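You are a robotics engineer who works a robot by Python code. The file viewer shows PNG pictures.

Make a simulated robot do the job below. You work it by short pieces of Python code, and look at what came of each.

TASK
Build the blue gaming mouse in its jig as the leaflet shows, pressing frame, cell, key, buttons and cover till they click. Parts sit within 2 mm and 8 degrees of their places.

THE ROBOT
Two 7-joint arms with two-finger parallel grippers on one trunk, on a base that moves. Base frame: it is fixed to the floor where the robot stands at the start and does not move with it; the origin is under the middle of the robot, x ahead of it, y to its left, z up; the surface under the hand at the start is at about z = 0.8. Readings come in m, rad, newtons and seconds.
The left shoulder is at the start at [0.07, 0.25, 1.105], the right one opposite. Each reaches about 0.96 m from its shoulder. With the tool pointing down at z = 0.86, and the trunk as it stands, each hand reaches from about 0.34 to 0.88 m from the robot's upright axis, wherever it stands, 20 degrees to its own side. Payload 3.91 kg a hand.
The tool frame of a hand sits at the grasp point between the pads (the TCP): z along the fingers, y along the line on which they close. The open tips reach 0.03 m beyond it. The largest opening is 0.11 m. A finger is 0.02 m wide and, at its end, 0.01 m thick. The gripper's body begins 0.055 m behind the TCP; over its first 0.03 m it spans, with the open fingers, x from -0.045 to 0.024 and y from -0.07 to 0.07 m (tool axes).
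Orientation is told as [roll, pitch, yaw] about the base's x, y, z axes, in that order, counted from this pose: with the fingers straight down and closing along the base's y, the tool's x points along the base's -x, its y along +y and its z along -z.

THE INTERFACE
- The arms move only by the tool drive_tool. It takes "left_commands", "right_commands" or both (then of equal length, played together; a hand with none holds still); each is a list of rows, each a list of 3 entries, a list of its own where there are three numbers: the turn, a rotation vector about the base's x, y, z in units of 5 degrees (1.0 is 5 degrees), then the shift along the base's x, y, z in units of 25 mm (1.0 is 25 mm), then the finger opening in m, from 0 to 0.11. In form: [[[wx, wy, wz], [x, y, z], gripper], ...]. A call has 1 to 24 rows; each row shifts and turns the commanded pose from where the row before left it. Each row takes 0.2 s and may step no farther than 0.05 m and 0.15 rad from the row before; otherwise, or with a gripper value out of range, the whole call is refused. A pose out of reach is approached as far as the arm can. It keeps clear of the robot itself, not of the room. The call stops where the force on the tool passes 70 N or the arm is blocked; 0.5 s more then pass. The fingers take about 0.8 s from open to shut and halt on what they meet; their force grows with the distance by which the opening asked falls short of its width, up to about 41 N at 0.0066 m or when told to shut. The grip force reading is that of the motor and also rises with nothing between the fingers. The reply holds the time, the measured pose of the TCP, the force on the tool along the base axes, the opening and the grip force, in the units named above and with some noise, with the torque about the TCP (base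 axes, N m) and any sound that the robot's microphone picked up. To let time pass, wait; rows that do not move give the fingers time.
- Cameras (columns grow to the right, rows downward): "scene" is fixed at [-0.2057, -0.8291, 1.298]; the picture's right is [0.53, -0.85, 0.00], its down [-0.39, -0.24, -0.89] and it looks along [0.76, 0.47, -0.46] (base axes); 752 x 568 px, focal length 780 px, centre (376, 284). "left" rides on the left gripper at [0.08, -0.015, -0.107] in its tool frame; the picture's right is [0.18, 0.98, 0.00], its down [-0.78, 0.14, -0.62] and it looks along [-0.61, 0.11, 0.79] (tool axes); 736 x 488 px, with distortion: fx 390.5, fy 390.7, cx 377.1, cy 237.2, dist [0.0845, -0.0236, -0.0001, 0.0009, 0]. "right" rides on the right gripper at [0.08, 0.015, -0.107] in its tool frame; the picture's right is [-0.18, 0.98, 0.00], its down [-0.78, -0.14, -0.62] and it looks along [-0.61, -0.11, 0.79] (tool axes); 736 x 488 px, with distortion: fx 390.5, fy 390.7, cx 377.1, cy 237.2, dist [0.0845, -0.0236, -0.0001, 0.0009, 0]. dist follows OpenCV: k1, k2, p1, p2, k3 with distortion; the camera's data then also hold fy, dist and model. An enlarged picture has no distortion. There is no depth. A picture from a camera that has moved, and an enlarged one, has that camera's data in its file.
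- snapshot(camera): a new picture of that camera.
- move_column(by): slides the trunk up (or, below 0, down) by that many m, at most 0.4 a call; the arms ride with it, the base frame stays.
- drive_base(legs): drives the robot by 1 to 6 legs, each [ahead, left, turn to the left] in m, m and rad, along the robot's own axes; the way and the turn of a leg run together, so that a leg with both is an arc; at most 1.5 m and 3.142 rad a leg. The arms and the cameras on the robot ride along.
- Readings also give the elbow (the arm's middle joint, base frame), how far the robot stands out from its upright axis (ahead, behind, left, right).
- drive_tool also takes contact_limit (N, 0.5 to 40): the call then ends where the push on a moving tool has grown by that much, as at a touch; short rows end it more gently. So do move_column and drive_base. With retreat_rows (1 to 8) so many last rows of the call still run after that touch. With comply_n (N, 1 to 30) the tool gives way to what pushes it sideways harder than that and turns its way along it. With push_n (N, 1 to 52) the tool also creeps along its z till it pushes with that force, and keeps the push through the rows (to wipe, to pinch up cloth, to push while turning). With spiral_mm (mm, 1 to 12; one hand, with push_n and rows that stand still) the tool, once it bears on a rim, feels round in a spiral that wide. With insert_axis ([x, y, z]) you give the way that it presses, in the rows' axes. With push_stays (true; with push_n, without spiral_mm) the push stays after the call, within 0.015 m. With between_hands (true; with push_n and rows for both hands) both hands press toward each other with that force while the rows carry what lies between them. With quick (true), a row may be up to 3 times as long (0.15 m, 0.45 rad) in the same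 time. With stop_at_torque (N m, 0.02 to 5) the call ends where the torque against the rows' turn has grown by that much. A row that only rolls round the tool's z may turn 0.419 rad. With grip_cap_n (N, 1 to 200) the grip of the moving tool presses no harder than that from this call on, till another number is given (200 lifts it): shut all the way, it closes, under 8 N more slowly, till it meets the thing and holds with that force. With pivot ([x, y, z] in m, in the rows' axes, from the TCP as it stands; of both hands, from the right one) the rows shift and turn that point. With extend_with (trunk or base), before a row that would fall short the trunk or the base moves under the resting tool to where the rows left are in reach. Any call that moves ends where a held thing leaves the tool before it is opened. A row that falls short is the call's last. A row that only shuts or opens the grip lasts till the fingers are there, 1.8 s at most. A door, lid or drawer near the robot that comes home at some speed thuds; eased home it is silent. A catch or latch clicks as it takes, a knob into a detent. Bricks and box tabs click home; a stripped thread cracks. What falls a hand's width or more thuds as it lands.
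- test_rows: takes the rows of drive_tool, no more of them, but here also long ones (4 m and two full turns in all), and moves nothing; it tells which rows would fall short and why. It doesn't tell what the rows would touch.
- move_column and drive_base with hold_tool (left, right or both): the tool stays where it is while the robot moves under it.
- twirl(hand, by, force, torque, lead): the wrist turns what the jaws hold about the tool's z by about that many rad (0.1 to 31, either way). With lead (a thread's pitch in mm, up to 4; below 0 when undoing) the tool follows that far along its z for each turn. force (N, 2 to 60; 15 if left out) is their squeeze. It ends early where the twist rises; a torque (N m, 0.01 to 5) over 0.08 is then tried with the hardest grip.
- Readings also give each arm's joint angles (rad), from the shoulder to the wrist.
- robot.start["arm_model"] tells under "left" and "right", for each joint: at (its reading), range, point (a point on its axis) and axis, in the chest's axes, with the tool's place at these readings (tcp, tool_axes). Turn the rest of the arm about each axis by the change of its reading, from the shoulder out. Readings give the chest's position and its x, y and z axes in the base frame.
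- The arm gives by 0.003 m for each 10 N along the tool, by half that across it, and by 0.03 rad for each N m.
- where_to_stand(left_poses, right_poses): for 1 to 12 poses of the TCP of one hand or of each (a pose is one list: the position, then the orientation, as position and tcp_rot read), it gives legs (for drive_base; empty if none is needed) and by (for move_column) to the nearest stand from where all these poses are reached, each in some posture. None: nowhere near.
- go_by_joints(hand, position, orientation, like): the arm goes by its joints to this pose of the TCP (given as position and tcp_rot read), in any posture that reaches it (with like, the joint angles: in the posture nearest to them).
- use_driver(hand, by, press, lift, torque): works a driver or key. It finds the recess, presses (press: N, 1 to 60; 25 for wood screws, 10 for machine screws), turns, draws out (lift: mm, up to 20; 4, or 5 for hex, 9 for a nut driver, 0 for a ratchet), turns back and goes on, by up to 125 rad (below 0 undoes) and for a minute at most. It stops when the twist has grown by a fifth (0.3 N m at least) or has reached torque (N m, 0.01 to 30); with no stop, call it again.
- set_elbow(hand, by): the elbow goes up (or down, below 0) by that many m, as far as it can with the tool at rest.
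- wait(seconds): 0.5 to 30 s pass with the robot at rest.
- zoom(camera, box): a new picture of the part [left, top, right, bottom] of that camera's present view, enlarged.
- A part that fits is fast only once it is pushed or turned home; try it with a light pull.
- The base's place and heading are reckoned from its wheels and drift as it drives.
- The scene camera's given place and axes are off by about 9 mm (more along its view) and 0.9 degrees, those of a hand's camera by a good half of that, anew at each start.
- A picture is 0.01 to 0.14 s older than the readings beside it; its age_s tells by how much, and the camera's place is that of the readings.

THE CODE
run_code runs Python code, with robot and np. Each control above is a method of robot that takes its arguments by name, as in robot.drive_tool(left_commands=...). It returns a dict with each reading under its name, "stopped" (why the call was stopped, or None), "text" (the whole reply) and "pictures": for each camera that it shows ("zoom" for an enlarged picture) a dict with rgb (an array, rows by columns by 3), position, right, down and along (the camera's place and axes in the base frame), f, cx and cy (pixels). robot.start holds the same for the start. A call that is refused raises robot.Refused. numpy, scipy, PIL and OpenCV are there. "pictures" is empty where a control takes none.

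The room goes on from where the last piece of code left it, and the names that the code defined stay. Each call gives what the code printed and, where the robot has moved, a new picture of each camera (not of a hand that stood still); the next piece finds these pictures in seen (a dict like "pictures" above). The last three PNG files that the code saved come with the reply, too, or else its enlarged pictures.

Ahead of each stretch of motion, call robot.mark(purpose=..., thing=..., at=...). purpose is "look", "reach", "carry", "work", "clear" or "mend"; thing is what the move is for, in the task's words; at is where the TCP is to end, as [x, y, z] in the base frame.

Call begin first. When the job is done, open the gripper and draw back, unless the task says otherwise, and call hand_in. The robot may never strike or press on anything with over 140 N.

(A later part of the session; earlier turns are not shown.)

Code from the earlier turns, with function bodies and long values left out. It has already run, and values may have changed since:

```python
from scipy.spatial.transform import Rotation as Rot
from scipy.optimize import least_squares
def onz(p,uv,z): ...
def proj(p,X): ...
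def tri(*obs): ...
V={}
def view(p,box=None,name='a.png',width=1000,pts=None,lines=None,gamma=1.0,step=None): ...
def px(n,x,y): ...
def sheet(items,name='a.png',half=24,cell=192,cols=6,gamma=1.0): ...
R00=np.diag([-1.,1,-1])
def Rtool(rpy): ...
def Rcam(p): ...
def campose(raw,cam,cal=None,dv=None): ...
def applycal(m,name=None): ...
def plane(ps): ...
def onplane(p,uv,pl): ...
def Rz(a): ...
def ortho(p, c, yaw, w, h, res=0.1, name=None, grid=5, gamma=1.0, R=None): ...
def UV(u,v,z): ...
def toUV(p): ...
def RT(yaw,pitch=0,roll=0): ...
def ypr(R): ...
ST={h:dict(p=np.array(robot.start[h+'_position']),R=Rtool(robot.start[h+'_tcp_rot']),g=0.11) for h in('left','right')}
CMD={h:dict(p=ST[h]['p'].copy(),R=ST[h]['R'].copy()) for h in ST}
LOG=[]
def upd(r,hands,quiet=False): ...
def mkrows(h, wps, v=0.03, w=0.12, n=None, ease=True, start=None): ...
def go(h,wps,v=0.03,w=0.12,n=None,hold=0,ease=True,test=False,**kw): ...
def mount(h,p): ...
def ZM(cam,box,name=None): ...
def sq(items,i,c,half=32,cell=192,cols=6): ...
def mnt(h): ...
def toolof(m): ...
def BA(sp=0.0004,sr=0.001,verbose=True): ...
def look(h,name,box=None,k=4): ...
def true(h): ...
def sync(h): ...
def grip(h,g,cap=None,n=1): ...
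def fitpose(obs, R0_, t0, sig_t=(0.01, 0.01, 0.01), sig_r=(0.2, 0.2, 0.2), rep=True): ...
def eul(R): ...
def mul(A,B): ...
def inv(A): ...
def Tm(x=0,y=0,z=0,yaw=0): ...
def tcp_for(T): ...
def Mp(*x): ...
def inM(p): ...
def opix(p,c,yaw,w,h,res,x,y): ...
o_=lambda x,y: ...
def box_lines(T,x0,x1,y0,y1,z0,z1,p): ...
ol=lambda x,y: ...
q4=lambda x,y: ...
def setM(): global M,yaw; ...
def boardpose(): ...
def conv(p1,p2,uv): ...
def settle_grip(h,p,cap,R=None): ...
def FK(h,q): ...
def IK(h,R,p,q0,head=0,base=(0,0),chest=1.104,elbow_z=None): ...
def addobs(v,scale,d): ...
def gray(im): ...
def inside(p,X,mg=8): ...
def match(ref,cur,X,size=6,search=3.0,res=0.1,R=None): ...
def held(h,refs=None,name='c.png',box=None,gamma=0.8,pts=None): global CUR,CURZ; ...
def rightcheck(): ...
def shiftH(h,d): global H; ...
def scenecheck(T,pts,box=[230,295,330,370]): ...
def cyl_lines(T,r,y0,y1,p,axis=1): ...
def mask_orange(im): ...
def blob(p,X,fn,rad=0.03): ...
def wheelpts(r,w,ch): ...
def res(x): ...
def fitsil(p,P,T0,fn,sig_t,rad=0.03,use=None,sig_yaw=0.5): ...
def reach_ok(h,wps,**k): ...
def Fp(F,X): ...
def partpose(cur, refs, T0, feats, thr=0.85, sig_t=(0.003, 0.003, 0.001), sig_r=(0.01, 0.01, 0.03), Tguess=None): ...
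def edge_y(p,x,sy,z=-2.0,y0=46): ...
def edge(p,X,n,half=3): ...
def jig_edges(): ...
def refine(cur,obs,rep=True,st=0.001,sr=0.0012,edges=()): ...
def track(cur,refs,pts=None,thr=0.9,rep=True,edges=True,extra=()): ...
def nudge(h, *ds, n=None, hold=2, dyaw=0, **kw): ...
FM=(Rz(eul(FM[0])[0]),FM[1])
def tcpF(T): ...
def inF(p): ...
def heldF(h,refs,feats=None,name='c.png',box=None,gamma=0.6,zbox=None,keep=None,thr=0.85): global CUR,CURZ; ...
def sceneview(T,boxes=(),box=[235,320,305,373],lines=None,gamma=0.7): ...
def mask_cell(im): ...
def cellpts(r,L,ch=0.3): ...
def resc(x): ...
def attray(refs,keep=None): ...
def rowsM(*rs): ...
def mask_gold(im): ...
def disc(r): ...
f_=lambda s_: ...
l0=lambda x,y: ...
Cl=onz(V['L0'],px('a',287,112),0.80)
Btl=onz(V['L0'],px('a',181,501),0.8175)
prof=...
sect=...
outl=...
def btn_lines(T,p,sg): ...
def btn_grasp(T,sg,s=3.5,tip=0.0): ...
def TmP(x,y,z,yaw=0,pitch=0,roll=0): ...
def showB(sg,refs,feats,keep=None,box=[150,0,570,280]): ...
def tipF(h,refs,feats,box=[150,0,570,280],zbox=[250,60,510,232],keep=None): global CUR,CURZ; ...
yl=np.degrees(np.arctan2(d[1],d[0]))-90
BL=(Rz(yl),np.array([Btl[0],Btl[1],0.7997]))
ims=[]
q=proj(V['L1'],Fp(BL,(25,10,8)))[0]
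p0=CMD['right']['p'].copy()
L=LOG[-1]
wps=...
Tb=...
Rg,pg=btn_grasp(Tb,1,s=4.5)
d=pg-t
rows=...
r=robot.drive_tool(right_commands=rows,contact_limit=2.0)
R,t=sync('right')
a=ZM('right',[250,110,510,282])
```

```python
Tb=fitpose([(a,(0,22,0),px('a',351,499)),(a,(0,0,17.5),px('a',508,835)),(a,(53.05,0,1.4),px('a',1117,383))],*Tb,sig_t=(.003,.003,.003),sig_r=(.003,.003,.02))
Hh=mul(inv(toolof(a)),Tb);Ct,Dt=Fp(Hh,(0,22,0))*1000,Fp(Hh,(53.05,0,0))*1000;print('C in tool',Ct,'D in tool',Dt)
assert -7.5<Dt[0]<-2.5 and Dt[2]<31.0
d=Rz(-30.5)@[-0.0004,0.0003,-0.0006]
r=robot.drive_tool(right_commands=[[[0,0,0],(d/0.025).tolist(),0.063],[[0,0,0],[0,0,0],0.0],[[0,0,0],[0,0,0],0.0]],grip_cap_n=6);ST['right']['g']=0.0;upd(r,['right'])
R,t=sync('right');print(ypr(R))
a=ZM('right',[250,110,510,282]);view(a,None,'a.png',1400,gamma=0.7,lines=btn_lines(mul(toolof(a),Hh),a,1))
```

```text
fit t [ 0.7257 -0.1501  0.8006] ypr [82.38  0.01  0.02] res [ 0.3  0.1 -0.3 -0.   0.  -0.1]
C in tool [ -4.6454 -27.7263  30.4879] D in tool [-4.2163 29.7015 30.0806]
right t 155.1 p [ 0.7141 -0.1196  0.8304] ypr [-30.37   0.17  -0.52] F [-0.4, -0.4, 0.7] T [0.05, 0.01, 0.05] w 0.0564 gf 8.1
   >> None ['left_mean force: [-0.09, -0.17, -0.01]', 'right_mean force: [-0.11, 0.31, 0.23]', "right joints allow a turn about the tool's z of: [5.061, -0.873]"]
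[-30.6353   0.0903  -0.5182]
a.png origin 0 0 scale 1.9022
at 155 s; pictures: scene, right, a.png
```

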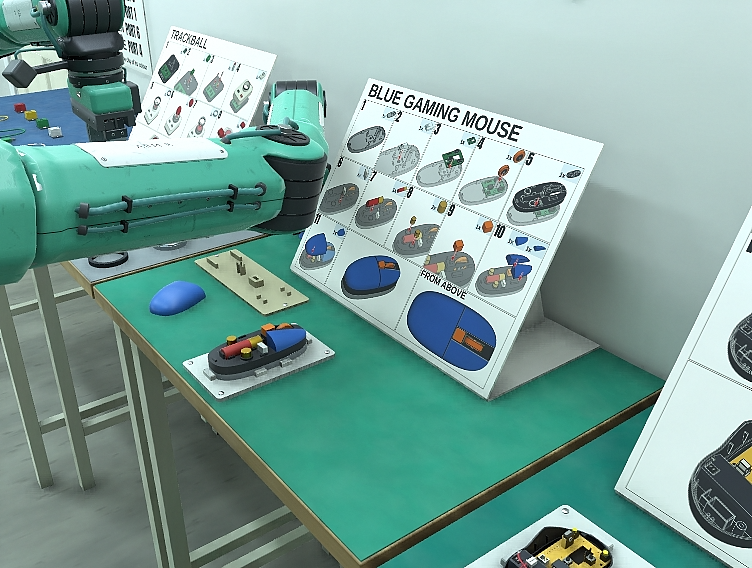

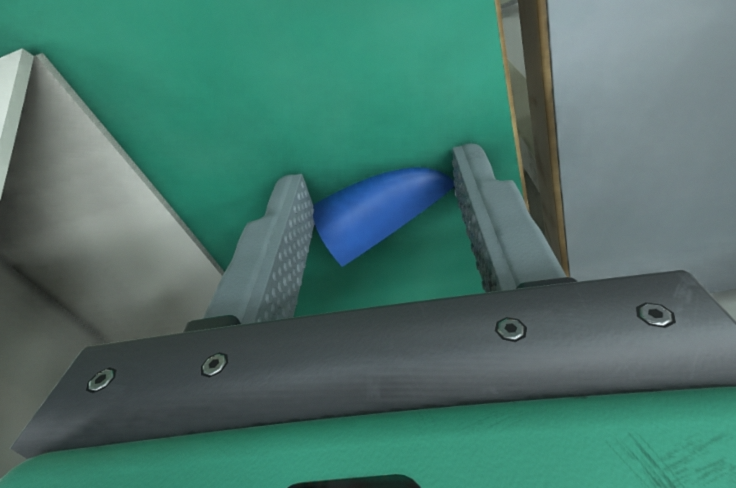

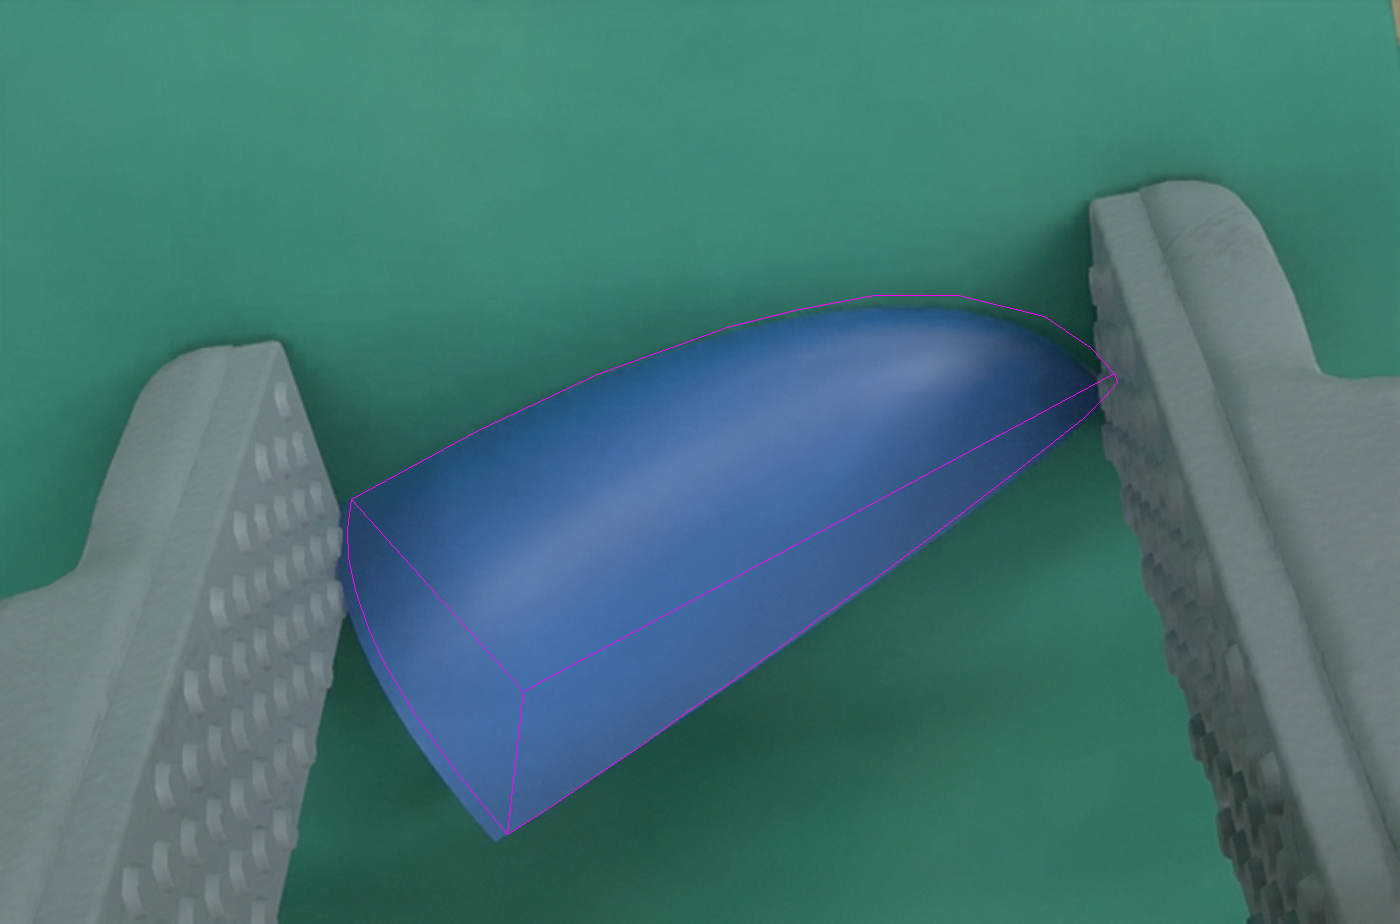

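```python
from scipy.interpolate import PchipInterpolator as PC
from scipy.ndimage import map_coordinates,gaussian_filter
def bluefit(p,T0,curves,sig_t=(3,3,0.3),sig_r=(0.1,0.1,2),rng=14):
    im=p['rgb'].astype(float);B=gaussian_filter((im[...,2]-im[...,1])/(im.sum(2)+10),0.8);obs=[]
    for Cv in curves:
        q=proj(p,Cv/1000@T0[0].T+T0[1]);tg=np.gradient(q,axis=0);n=np.stack([-tg[:,1],tg[:,0]],1);n/=np.linalg.norm(n,axis=1)[:,None]
        for X,qq,nn in zip(Cv,q,n):
            s_=np.arange(-rng,rng,0.25);v=map_coordinates(B,[qq[1]+s_*nn[1]-.5,qq[0]+s_*nn[0]-.5],order=1);g=np.abs(np.gradient(v));i=g.argmax()
            if g[i]>0.006: obs.append((X,qq+s_[i]*nn,nn))
    X=np.array([o[0] for o in obs]);Q=np.array([o[1] for o in obs]);N=np.array([o[2] for o in obs])
    def TT(x): return mul(T0,(Rot.from_rotvec(x[3:],degrees=True).as_matrix(),x[:3]/1000))
    def res(x): T=TT(x);return np.r_[((proj(p,X/1000@T[0].T+T[1])-Q)*N).sum(1),x[:3]/sig_t,x[3:]/sig_r]
    s_=least_squares(res,np.zeros(6),loss='soft_l1');print('bluefit',len(obs),s_.x.round(2),'res',np.abs(s_.fun[:-6]).mean().round(2));return TT(s_.x)
xs=np.linspace(3,50,24);ys=np.linspace(1.5,16,10)
CV=[np.c_[xs,PC(*outl.T)(xs),0*xs],np.c_[xs,0*xs,PC(*prof.T)(xs)],np.c_[0*ys,ys,PC(*sect.T)(ys)]]
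Tb=bluefit(a,mul(toolof(a),Hh),CV);H=mul(inv(toolof(a)),Tb);print('C',Fp(H,(0,22,0))*1000,'D',Fp(H,(53.05,0,0))*1000)
Rt,pt=tcpF(TmP(8.5,12.0,10.0,0,-1.5));print(ypr(Rt),pt,toUV(pt))
robot.mark(purpose='carry',thing='left button',at=tcpF(TmP(8.5,7.6,1.4,0,-1.5))[1].tolist())
p0=CMD['right']['p'].copy()
wps=[(p0+[0,0,0.006],None,None,0.005),(UV(0.68,0.148,0.858),None,None,0.02),(UV(0.61,0.125,0.869),RT(-42,0,-0.5),None),(pt+FM[0]@[0.012,0.055,0.005],RT(-122,0,0.5),None),(pt+FM[0]@[0,0.012,0.004],Rt,None,0.02),(pt,None,None,0.007)]
reach_ok('right',wps,v=0.028,w=0.125)
r=go('right',wps,v=0.028,w=0.125)
FF7=[(1.9,14,0),(-39.5,14.2,0),(-11,26,2),(-57,0,2),(8.9,6,18.1),(21.9,6,18.1),(8.9,-6,18.1),(21.9,-6,18.1),(-11,-26,2),(-29.5,22,2.7),(-20,22,2.7)]
T=showB(1,['R14','R11','R12'],FF7,keep='R15',box=[150,60,570,340])
```

```text
bluefit 58 [-0.73  0.66  1.28  0.02 -0.01 -0.73] res 0.5
C [ -4.2071 -28.4069  29.211 ] D [-4.5097 29.0217 28.8008]
[-133.1272    0.8926    0.9812] [ 0.4339 -0.278   0.8638] [ 0.5047 -0.1041  0.8638]
right t 161.0 p [ 0.4359 -0.2762  0.8627] ypr [-133.1     0.92    0.92] F [0.4, -0.4, 0.1] T [-0.02, -0.01, 0.02] w 0.0564 gf 8.6
   >> None ["right joints allow a turn about the tool's z of: [2.793, -3.142]"]
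NO MATCH [(-1.6, -2.04), (-1.59, 1.15)]
held part in F: picture [ 8.13 13.55  8.58] [-0.1  -1.33 -0.01]  reported [ 8.13 13.55  8.58]
c.png origin 0 0 scale 1.4946
c.png origin 0 0 scale 1.9022
nose at [61.1672 13.4526  9.8088]
b.png origin 0 0 scale 1.3587
at 161 s; pictures: scene, right, c.png, b.png
```

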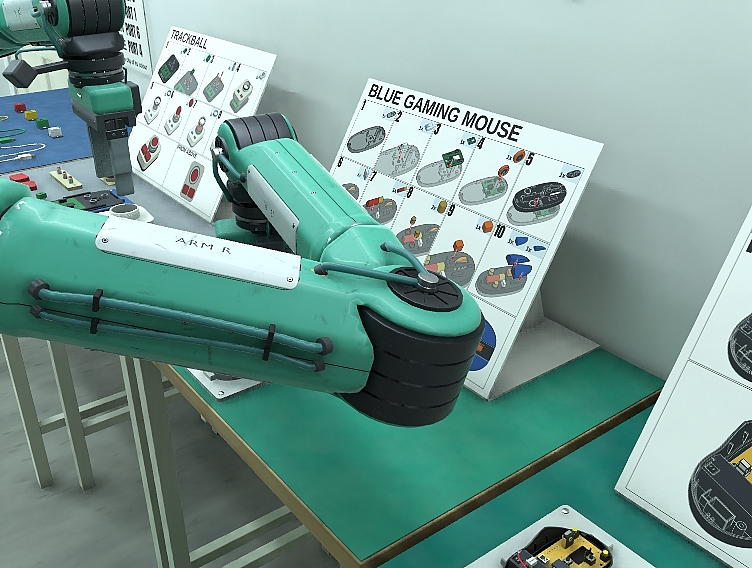

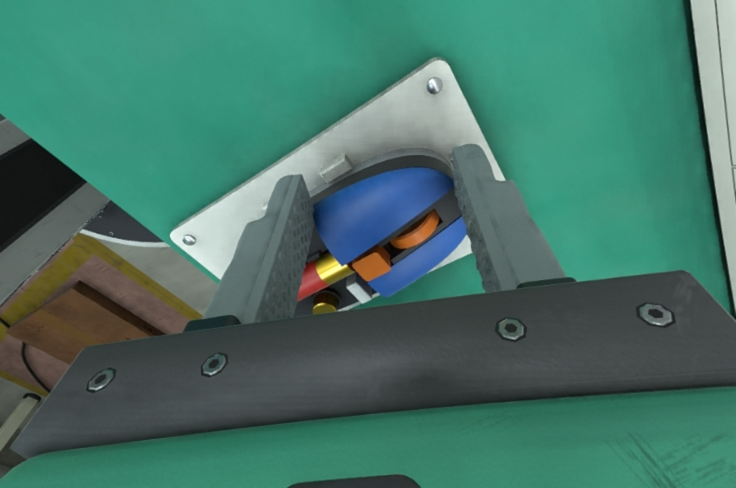

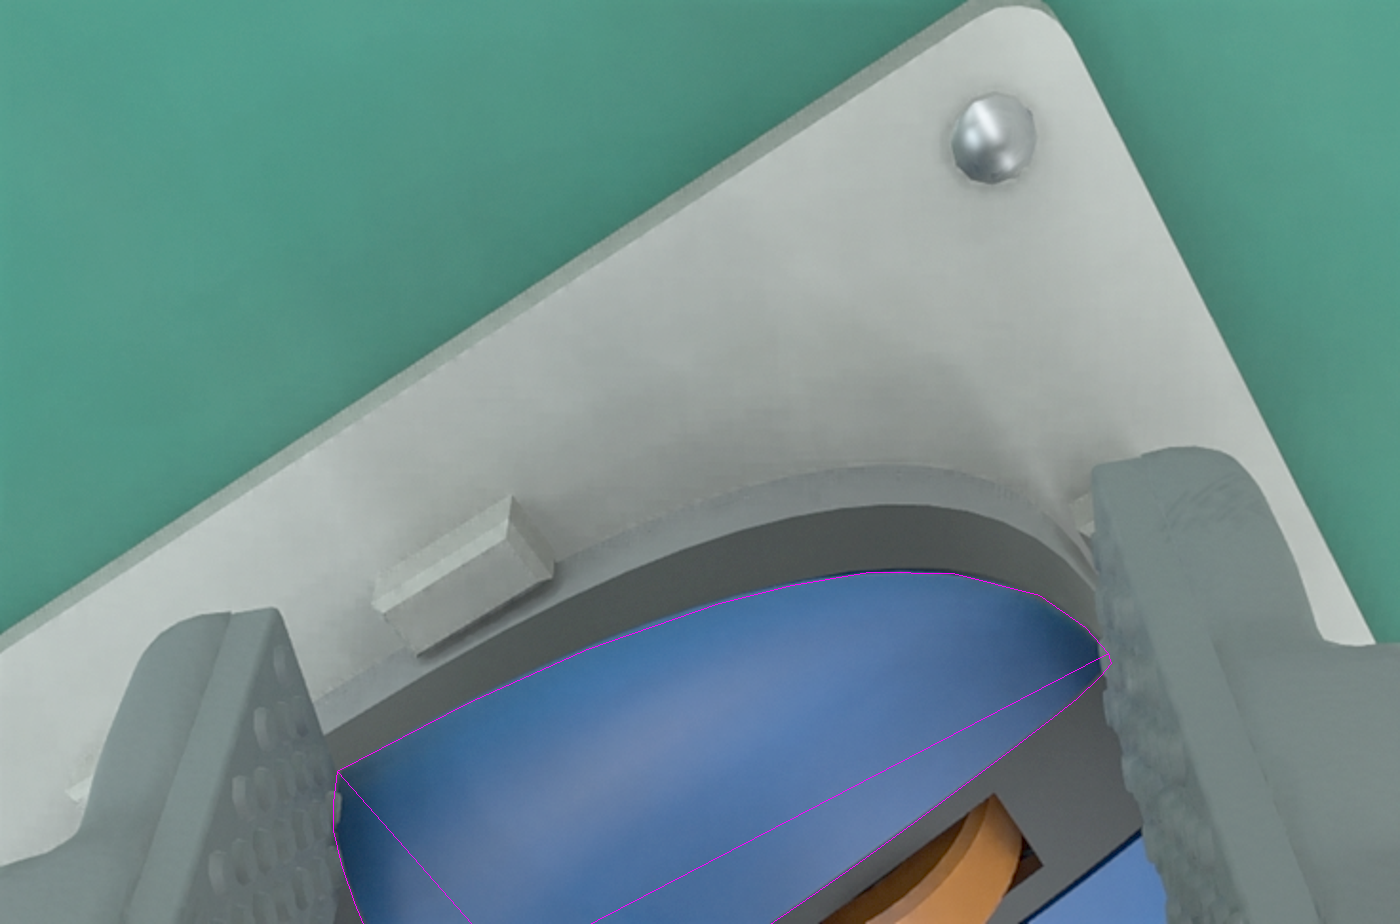

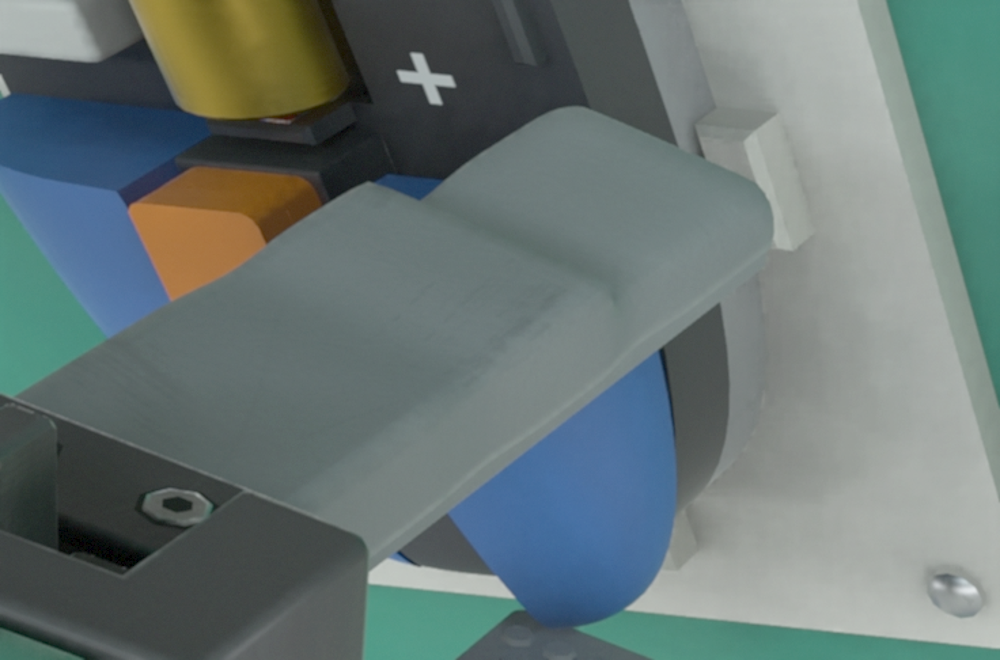

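```python
a=ZM('right',[130,30,580,330]);track(a,[],[])
z=ZM('right',[290,170,500,310]);z.update({k:a[k] for k in('position','right','down','along')})
view(z,None,'c.png',1400,gamma=0.6,lines=btn_lines(mul(FM,Tm(8.45,-7.6,0)),z,-1)[:2]+box_lines(FM,8.9,21.9,-6,6,18.1,18.1,z))
print(inF(mul(toolof(a),H)[1]))
view(V['R14'],[280,120,560,320],'b.png',1100,gamma=0.6)
view(V['S7m'],[330,90,650,290],'a.png',1200,gamma=0.7,lines=btn_lines(mul(FM,Tm(8.45,-7.6,0)),V['S7m'],-1)+box_lines(FM,8.9,21.9,-6,6,18.1,18.1,V['S7m']))
```

```text
refine pts 0 edges 33 corr [13.88  0.13 -4.8   0.39 -5.1   0.26] maxres 9.3
c.png origin 0 0 scale 1.9022
[ 9.2448 10.9995  8.1564]
b.png origin 280 120 scale 3.9286
a.png origin 330 90 scale 3.75
at 161 s; pictures: c.png, b.png, a.png
```

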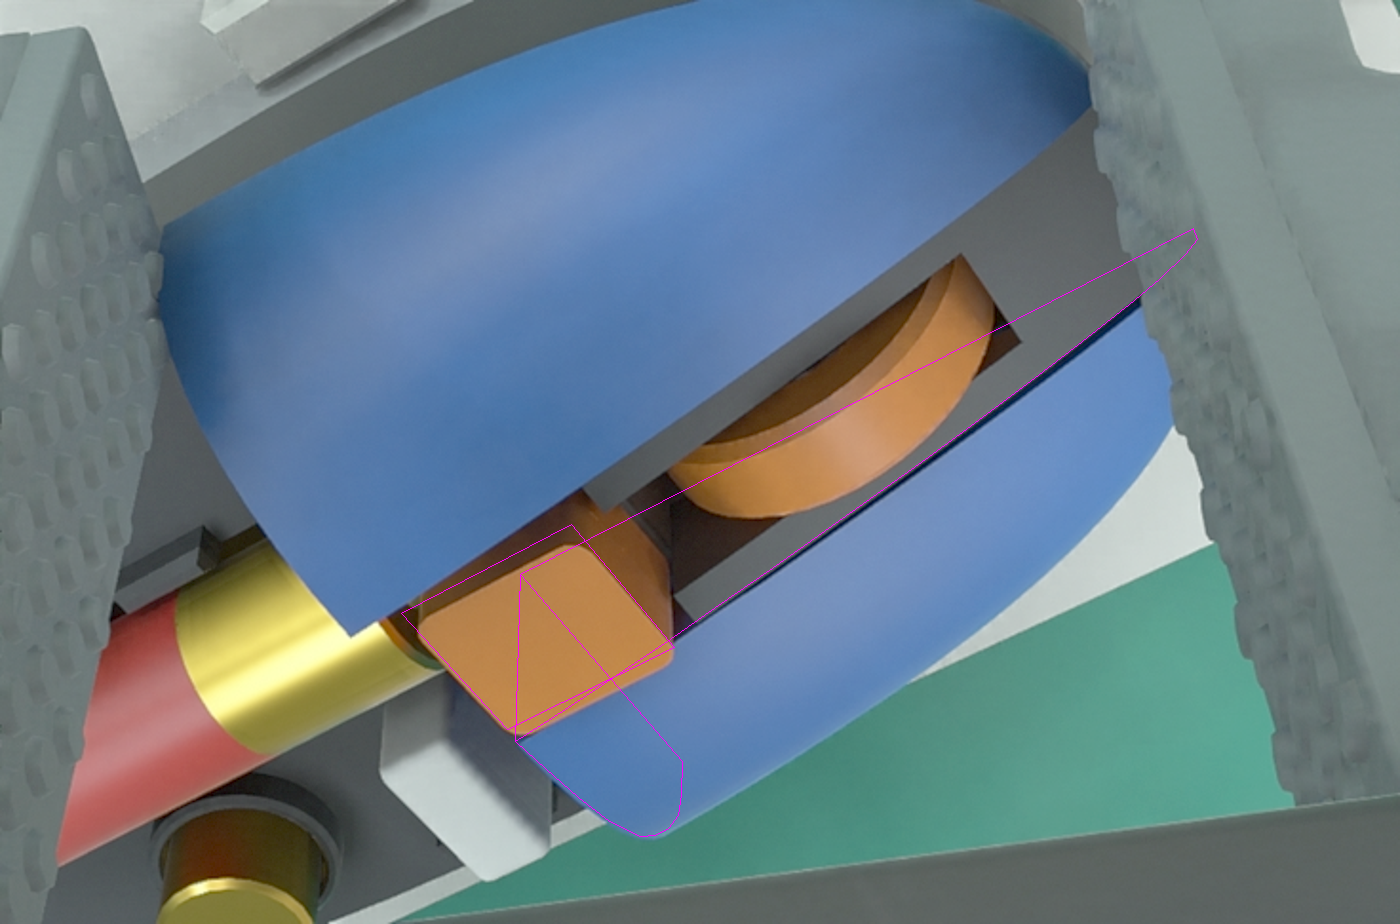

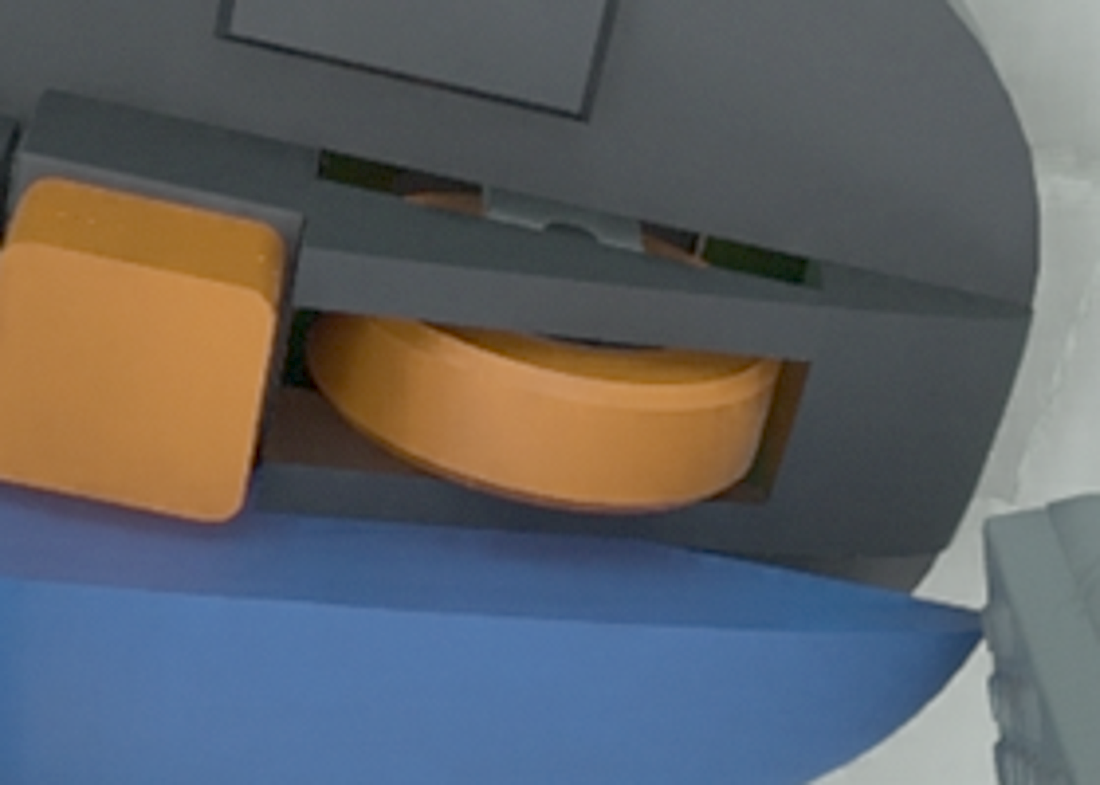

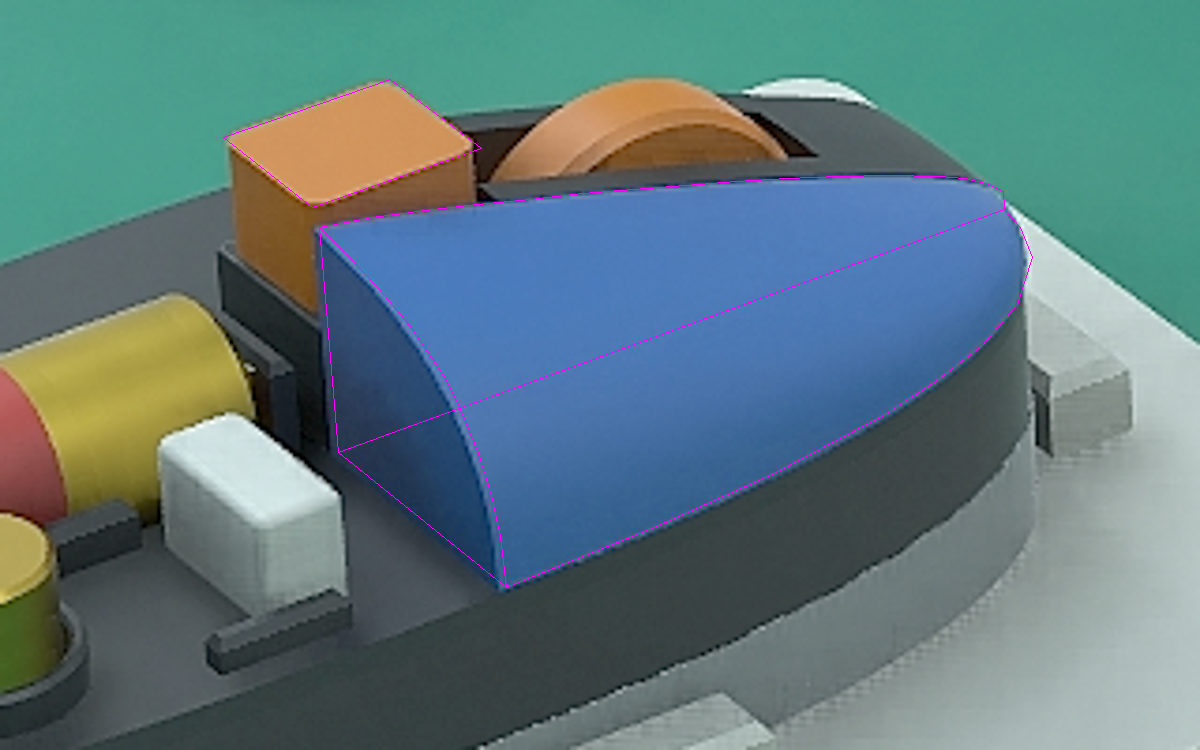

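```python
sL,e1=tri((V['R14'],px('b',809,362)),(V['R10'],proj(V['R10'],Fp(FM,(56.85,3.35,0)))[0]))
sR,e2=tri((V['R14'],px('b',770,502)),(V['R10'],proj(V['R10'],Fp(FM,(56.8,-5.1,0)))[0]))
bR,e3=tri((V['R14'],px('b',264,464)),(V['R10'],proj(V['R10'],Fp(FM,(35.3,-6.1,0)))[0]))
print(inF(sL),inF(sR),inF(bR),e1,e2,e3)
a=ZM('right',[130,30,580,330]);z=ZM('right',[290,170,500,310])
obs=[(Fp(FM,X),px('c',*q)) for X,q in [((8.9,6,18.1),(412,622)),((21.9,6,18.1),(578,538)),((21.9,-6,18.1),(679,657)),((8.9,-6,18.1),(519,742))]]+[(sL,px('c',962,253)),(sR,px('c',1021,343)),(bR,px('c',674,595))]
refine(z,obs)
Hc=(H[0],H[1].copy());Tq=mul(toolof(z),H)
Tq=fitpose([(z,(0,0,17.5),px('c',350,637)),(z,(0,22,0),px('c',165,226))],Tq[0],Tq[1]-[0,0,0.0012],sig_t=(.003,.003,.0002),sig_r=(.001,.001,.001))
H2=mul(inv(toolof(z)),Tq);print(H[1]*1000,H2[1]*1000)
for h_ in (H,H2): T=mul(inv(FM),mul(toolof(z),h_));print(T[1]*1000,eul(T[0]))
view(z,None,'c.png',1400,gamma=0.6,lines=btn_lines(mul(FM,Tm(8.45,-7.6,0)),z,-1)[:2]+box_lines(FM,8.9,21.9,-6,6,18.1,18.1,z)+btn_lines(Tq,z,1))
a.update({k:z[k] for k in('position','right','down','along')})
view(a,[200,130,620,410],'a.png',1400,gamma=0.7,lines=[btn_lines(mul(FM,Tm(8.45,7.55,zz)),a,1)[2] for zz in(0,-10,-19)])
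```

```text
[49.7     3.8243  6.7582] [49.9679 -4.2386  6.4809] [22.851  -4.2871 14.2665] [0.1, 0.1] [0.06, 0.06] [0.08, 0.08]
refine pts 7 edges 0 corr [-0.4  -0.38 -0.2   1.59 -1.22  1.01] maxres 2.9
fit t [ 0.4044 -0.2824  0.8323] ypr [-21.04  -1.36  -0.03] res [ 0.4  0.4 -0.5 -0.4]
[-24.5727 -20.0876  29.0361] [-25.2689 -20.1772  30.265 ]
[10.1038 12.9604  9.5734] [-0.11 -1.36 -0.02]
[ 9.7802 12.3598  8.3335] [-0.12 -1.36 -0.03]
c.png origin 0 0 scale 1.9022
a.png origin 200 130 scale 3.3333
at 161 s; pictures: c.png, a.png
```

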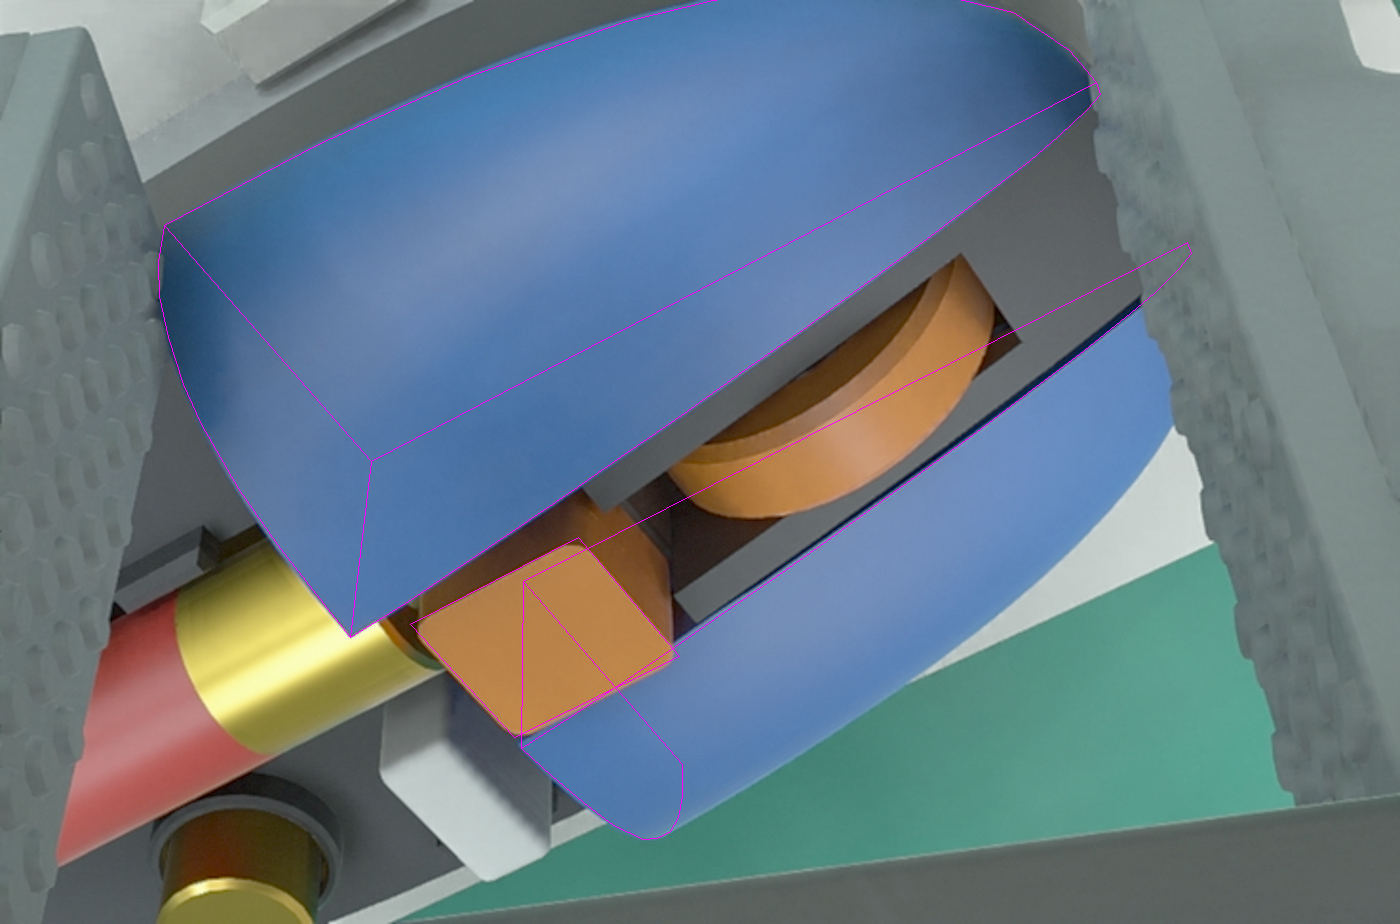

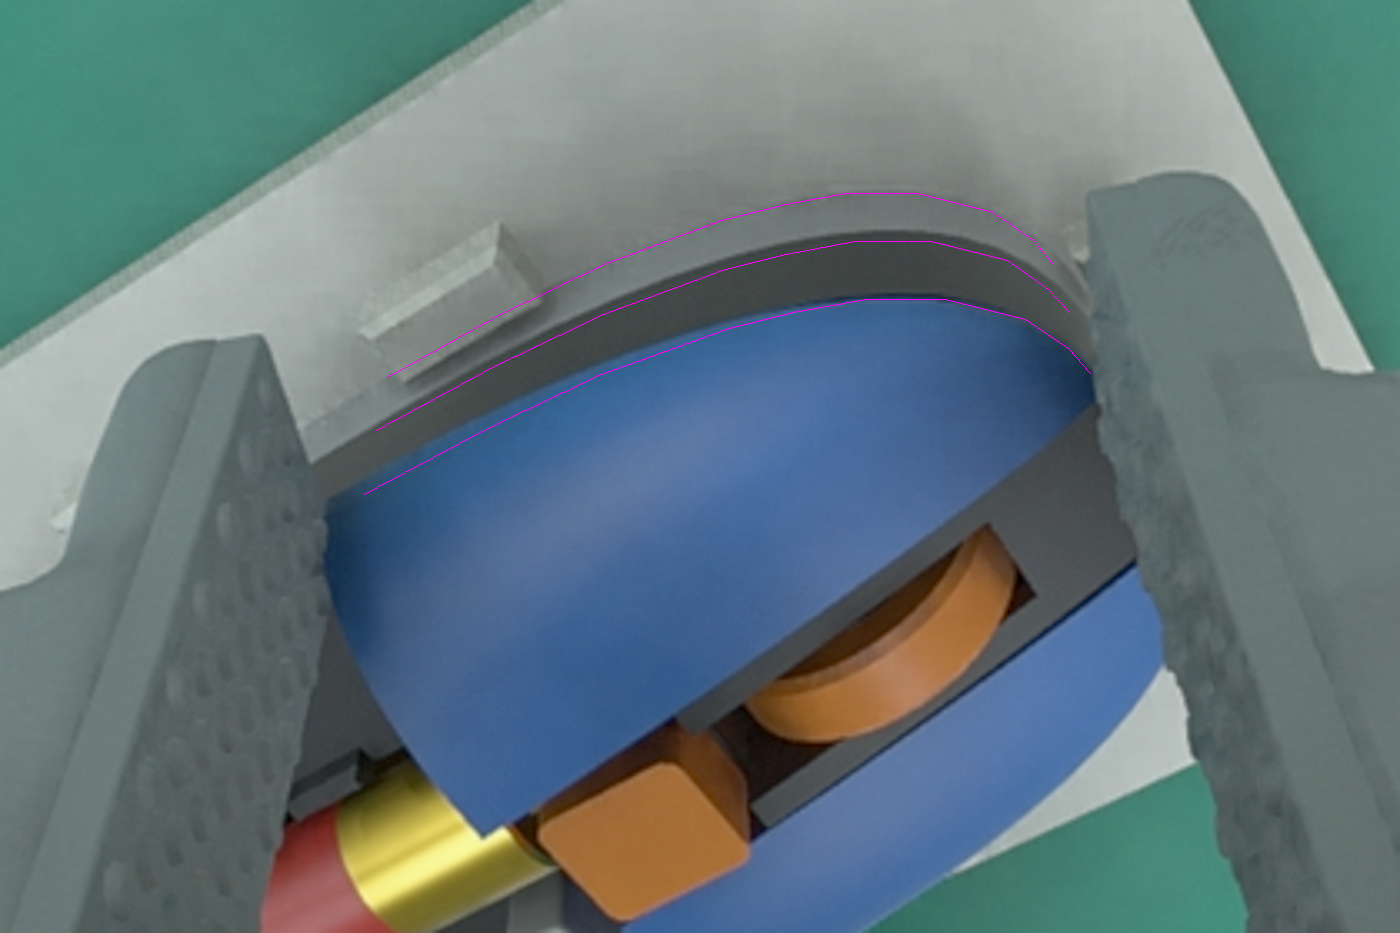

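```python
H=H2;V['R15']=z;R,t=toolof(z);CMD['right']=dict(p=t,R=R)
FF8=[(21.5,-5.6,18.1),(9.3,-5.6,18.1),(21.5,5.6,18.1),tuple(inF(sR)),tuple(inF(bR)),(-7,-24.2,8),(-7,-10.6,8)]
def showL():
    global CUR
    T=heldF('right',['R15'],FF8,name=None,box=[290,170,500,310]);z=CUR
    view(z,None,'c.png',1200,gamma=0.6,lines=btn_lines(mul(FM,T),z,1)+box_lines(FM,8.9,21.9,-6,6,18.1,18.1,z));print('nose at',Fp(T,(53.05,0,0))*1000)
    l=ZM('left',[0,110,135,200]);view(l,None,'b.png',1000,gamma=0.6);return T
r=nudge('right',(-0.7,-2.4,-2.0),(-0.35,-1.3,-2.0),hold=1)
T=showL()
```

```text
right t 161.8 p [ 0.4317 -0.2795  0.8592] ypr [-133.1     0.86    0.92] F [-0.3, 0.0, -0.3] T [-0.01, 0.01, 0.02] w 0.0564 gf 7.7
   >> None ["right joints allow a turn about the tool's z of: [2.793, -3.142]"]
refine pts 6 edges 0 corr [-0.35 -0.14  0.15  1.91 -0.69  1.11] maxres 0.8
held part in F: picture [7.89 9.54 4.38] [-0.16 -1.29  0.  ]  reported [5.82 9.55 3.26]
c.png origin 0 0 scale 1.6304
nose at [60.9279  9.3898  5.5739]
b.png origin 0 0 scale 1.3587
at 162 s; pictures: scene, right, c.png, b.png
```

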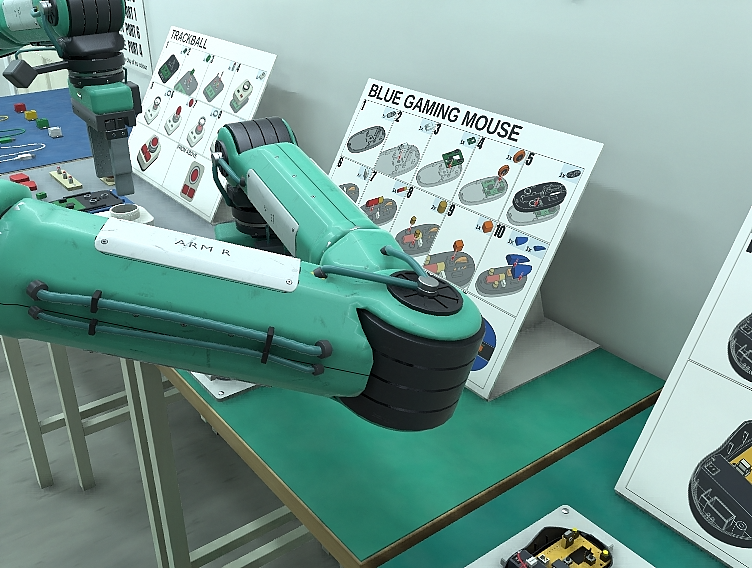

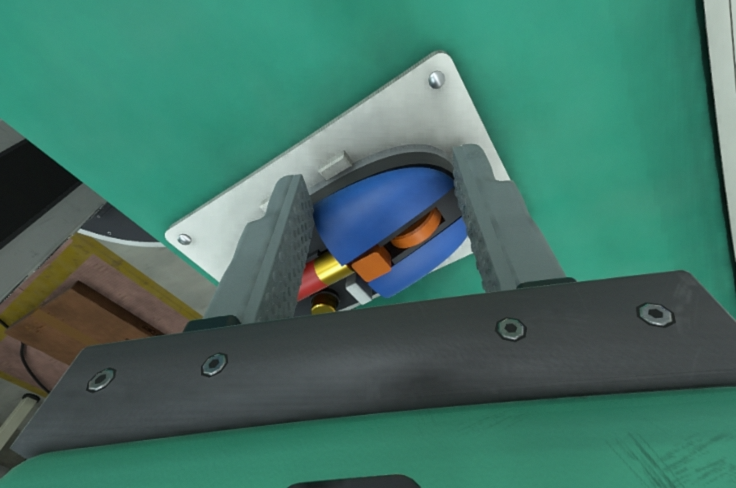

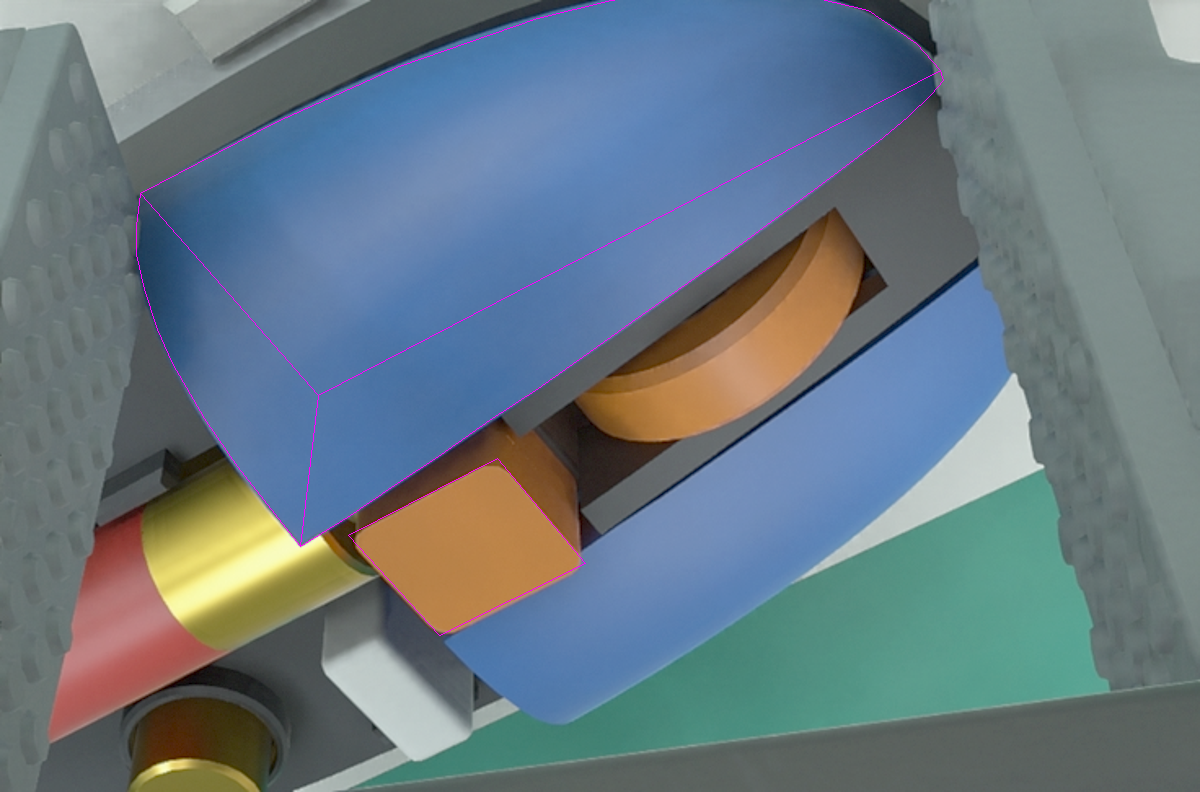

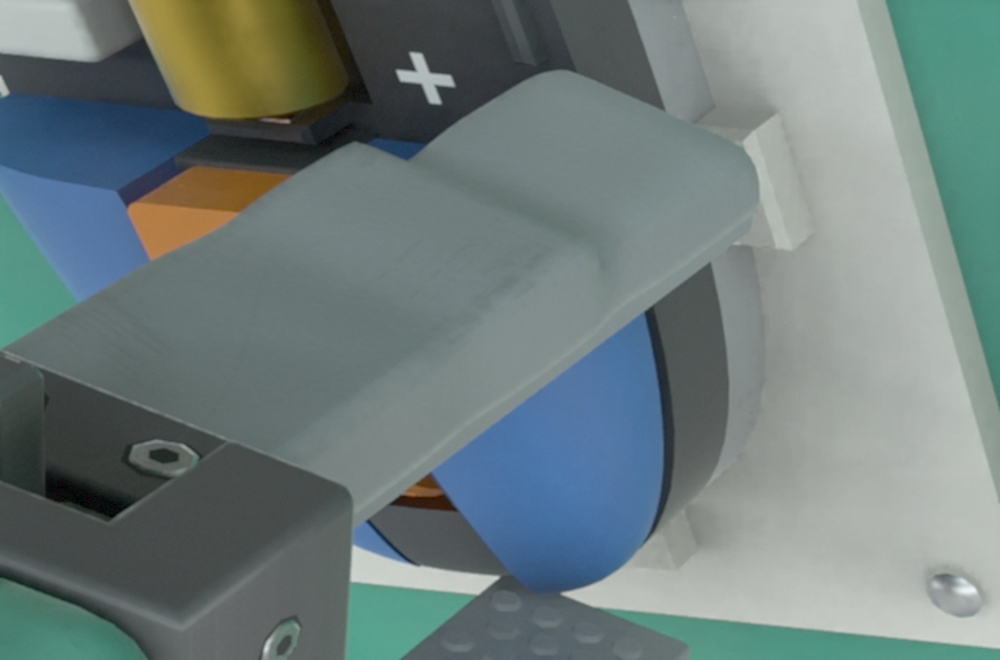

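```python
r=nudge('right',(0.35,-1.6,-0.9),hold=1)
T=showL()
```

```text
right t 162.3 p [ 0.4328 -0.2809  0.8578] ypr [-133.1     0.92    0.92] F [0.0, 0.6, 0.5] T [0.0, -0.01, 0.02] w 0.0564 gf 8.0
   >> None ["right joints allow a turn about the tool's z of: [2.793, -3.142]"]
refine pts 5 edges 0 corr [-0.06 -0.1  -0.21  0.65  0.42  0.86] maxres 0.8
held part in F: picture [8.18 7.98 3.51] [-0.05 -1.34  0.04]  reported [7.72 7.34 2.66]
c.png origin 0 0 scale 1.6304
nose at [61.2124  7.9354  4.7555]
b.png origin 0 0 scale 1.3587
at 162 s; pictures: scene, c.png, b.png
```

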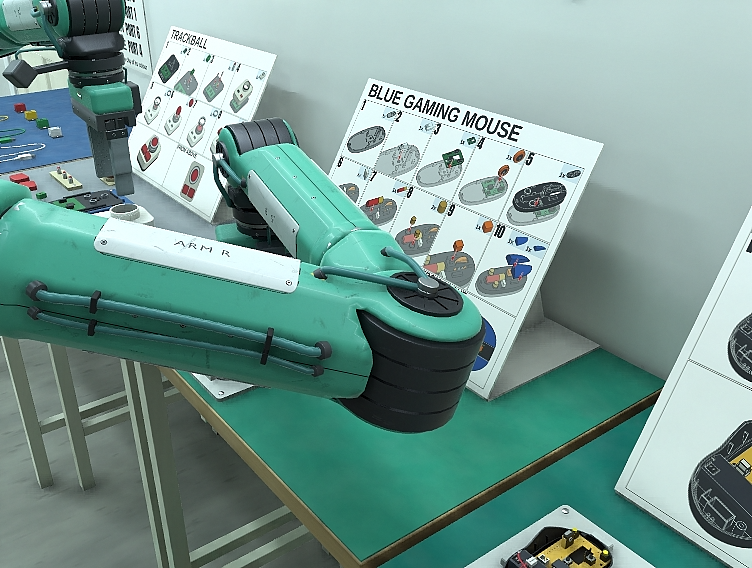

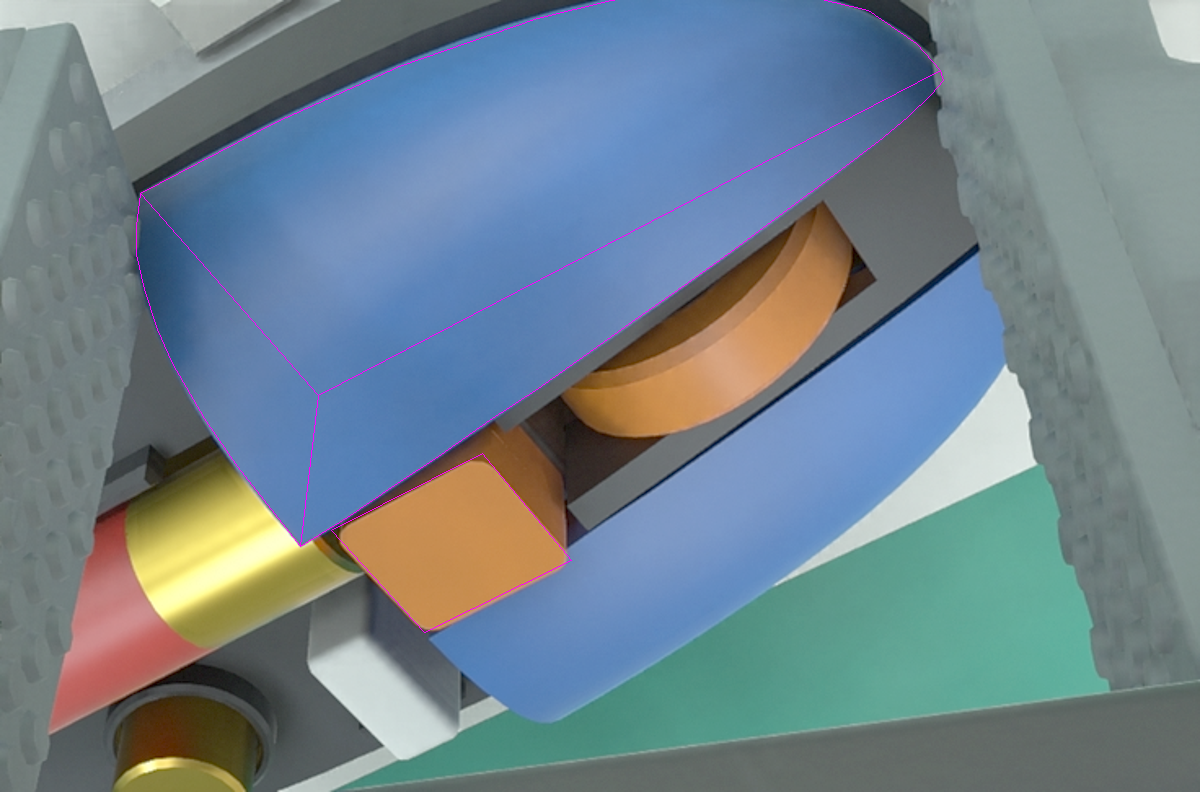

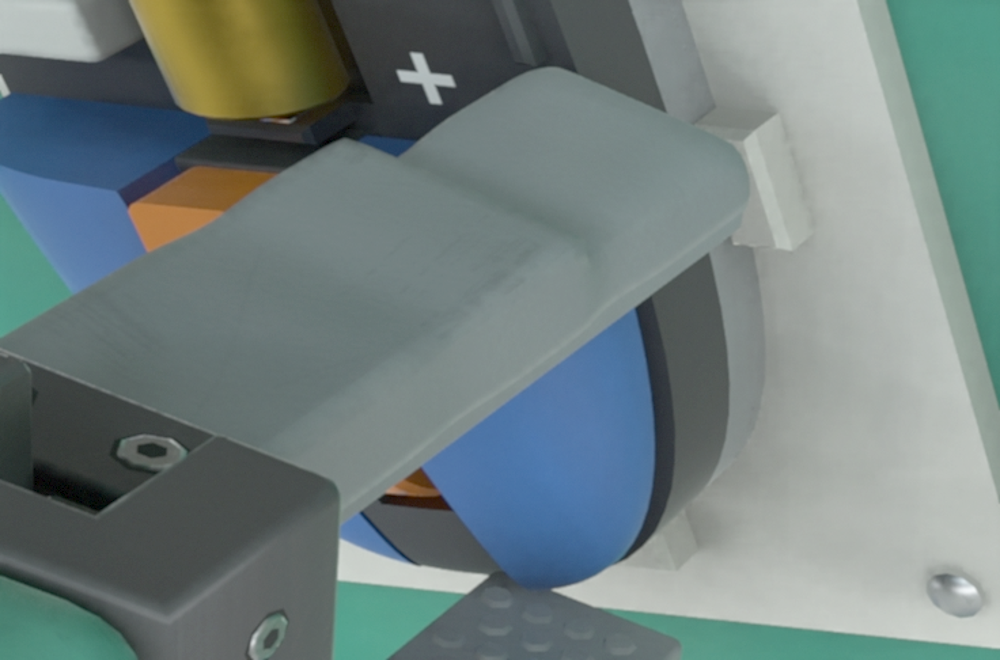

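```python
r=nudge('right',(0.3,-0.25,-1.2),(0,0,-1.1),hold=1)
T=showL()
```

```text
right t 163.0 p [ 0.4326 -0.2817  0.8561] ypr [-133.21    0.74    1.03] F [0.7, -0.4, 3.0] T [-0.11, -0.06, 0.04] w 0.0564 gf 8.5
   >> None ["right joints allow a turn about the tool's z of: [2.793, -3.142]"]
refine pts 6 edges 0 corr [-0.32  0.1   0.23  0.01 -0.05  0.76] maxres 3.0
held part in F: picture [8.71 8.02 2.68] [-0.12 -1.55 -0.11]  reported [8.66 8.13 1.89]
c.png origin 0 0 scale 1.6304
nose at [61.7394  7.9091  4.1122]
b.png origin 0 0 scale 1.3587
at 163 s; pictures: scene, c.png, b.png
```

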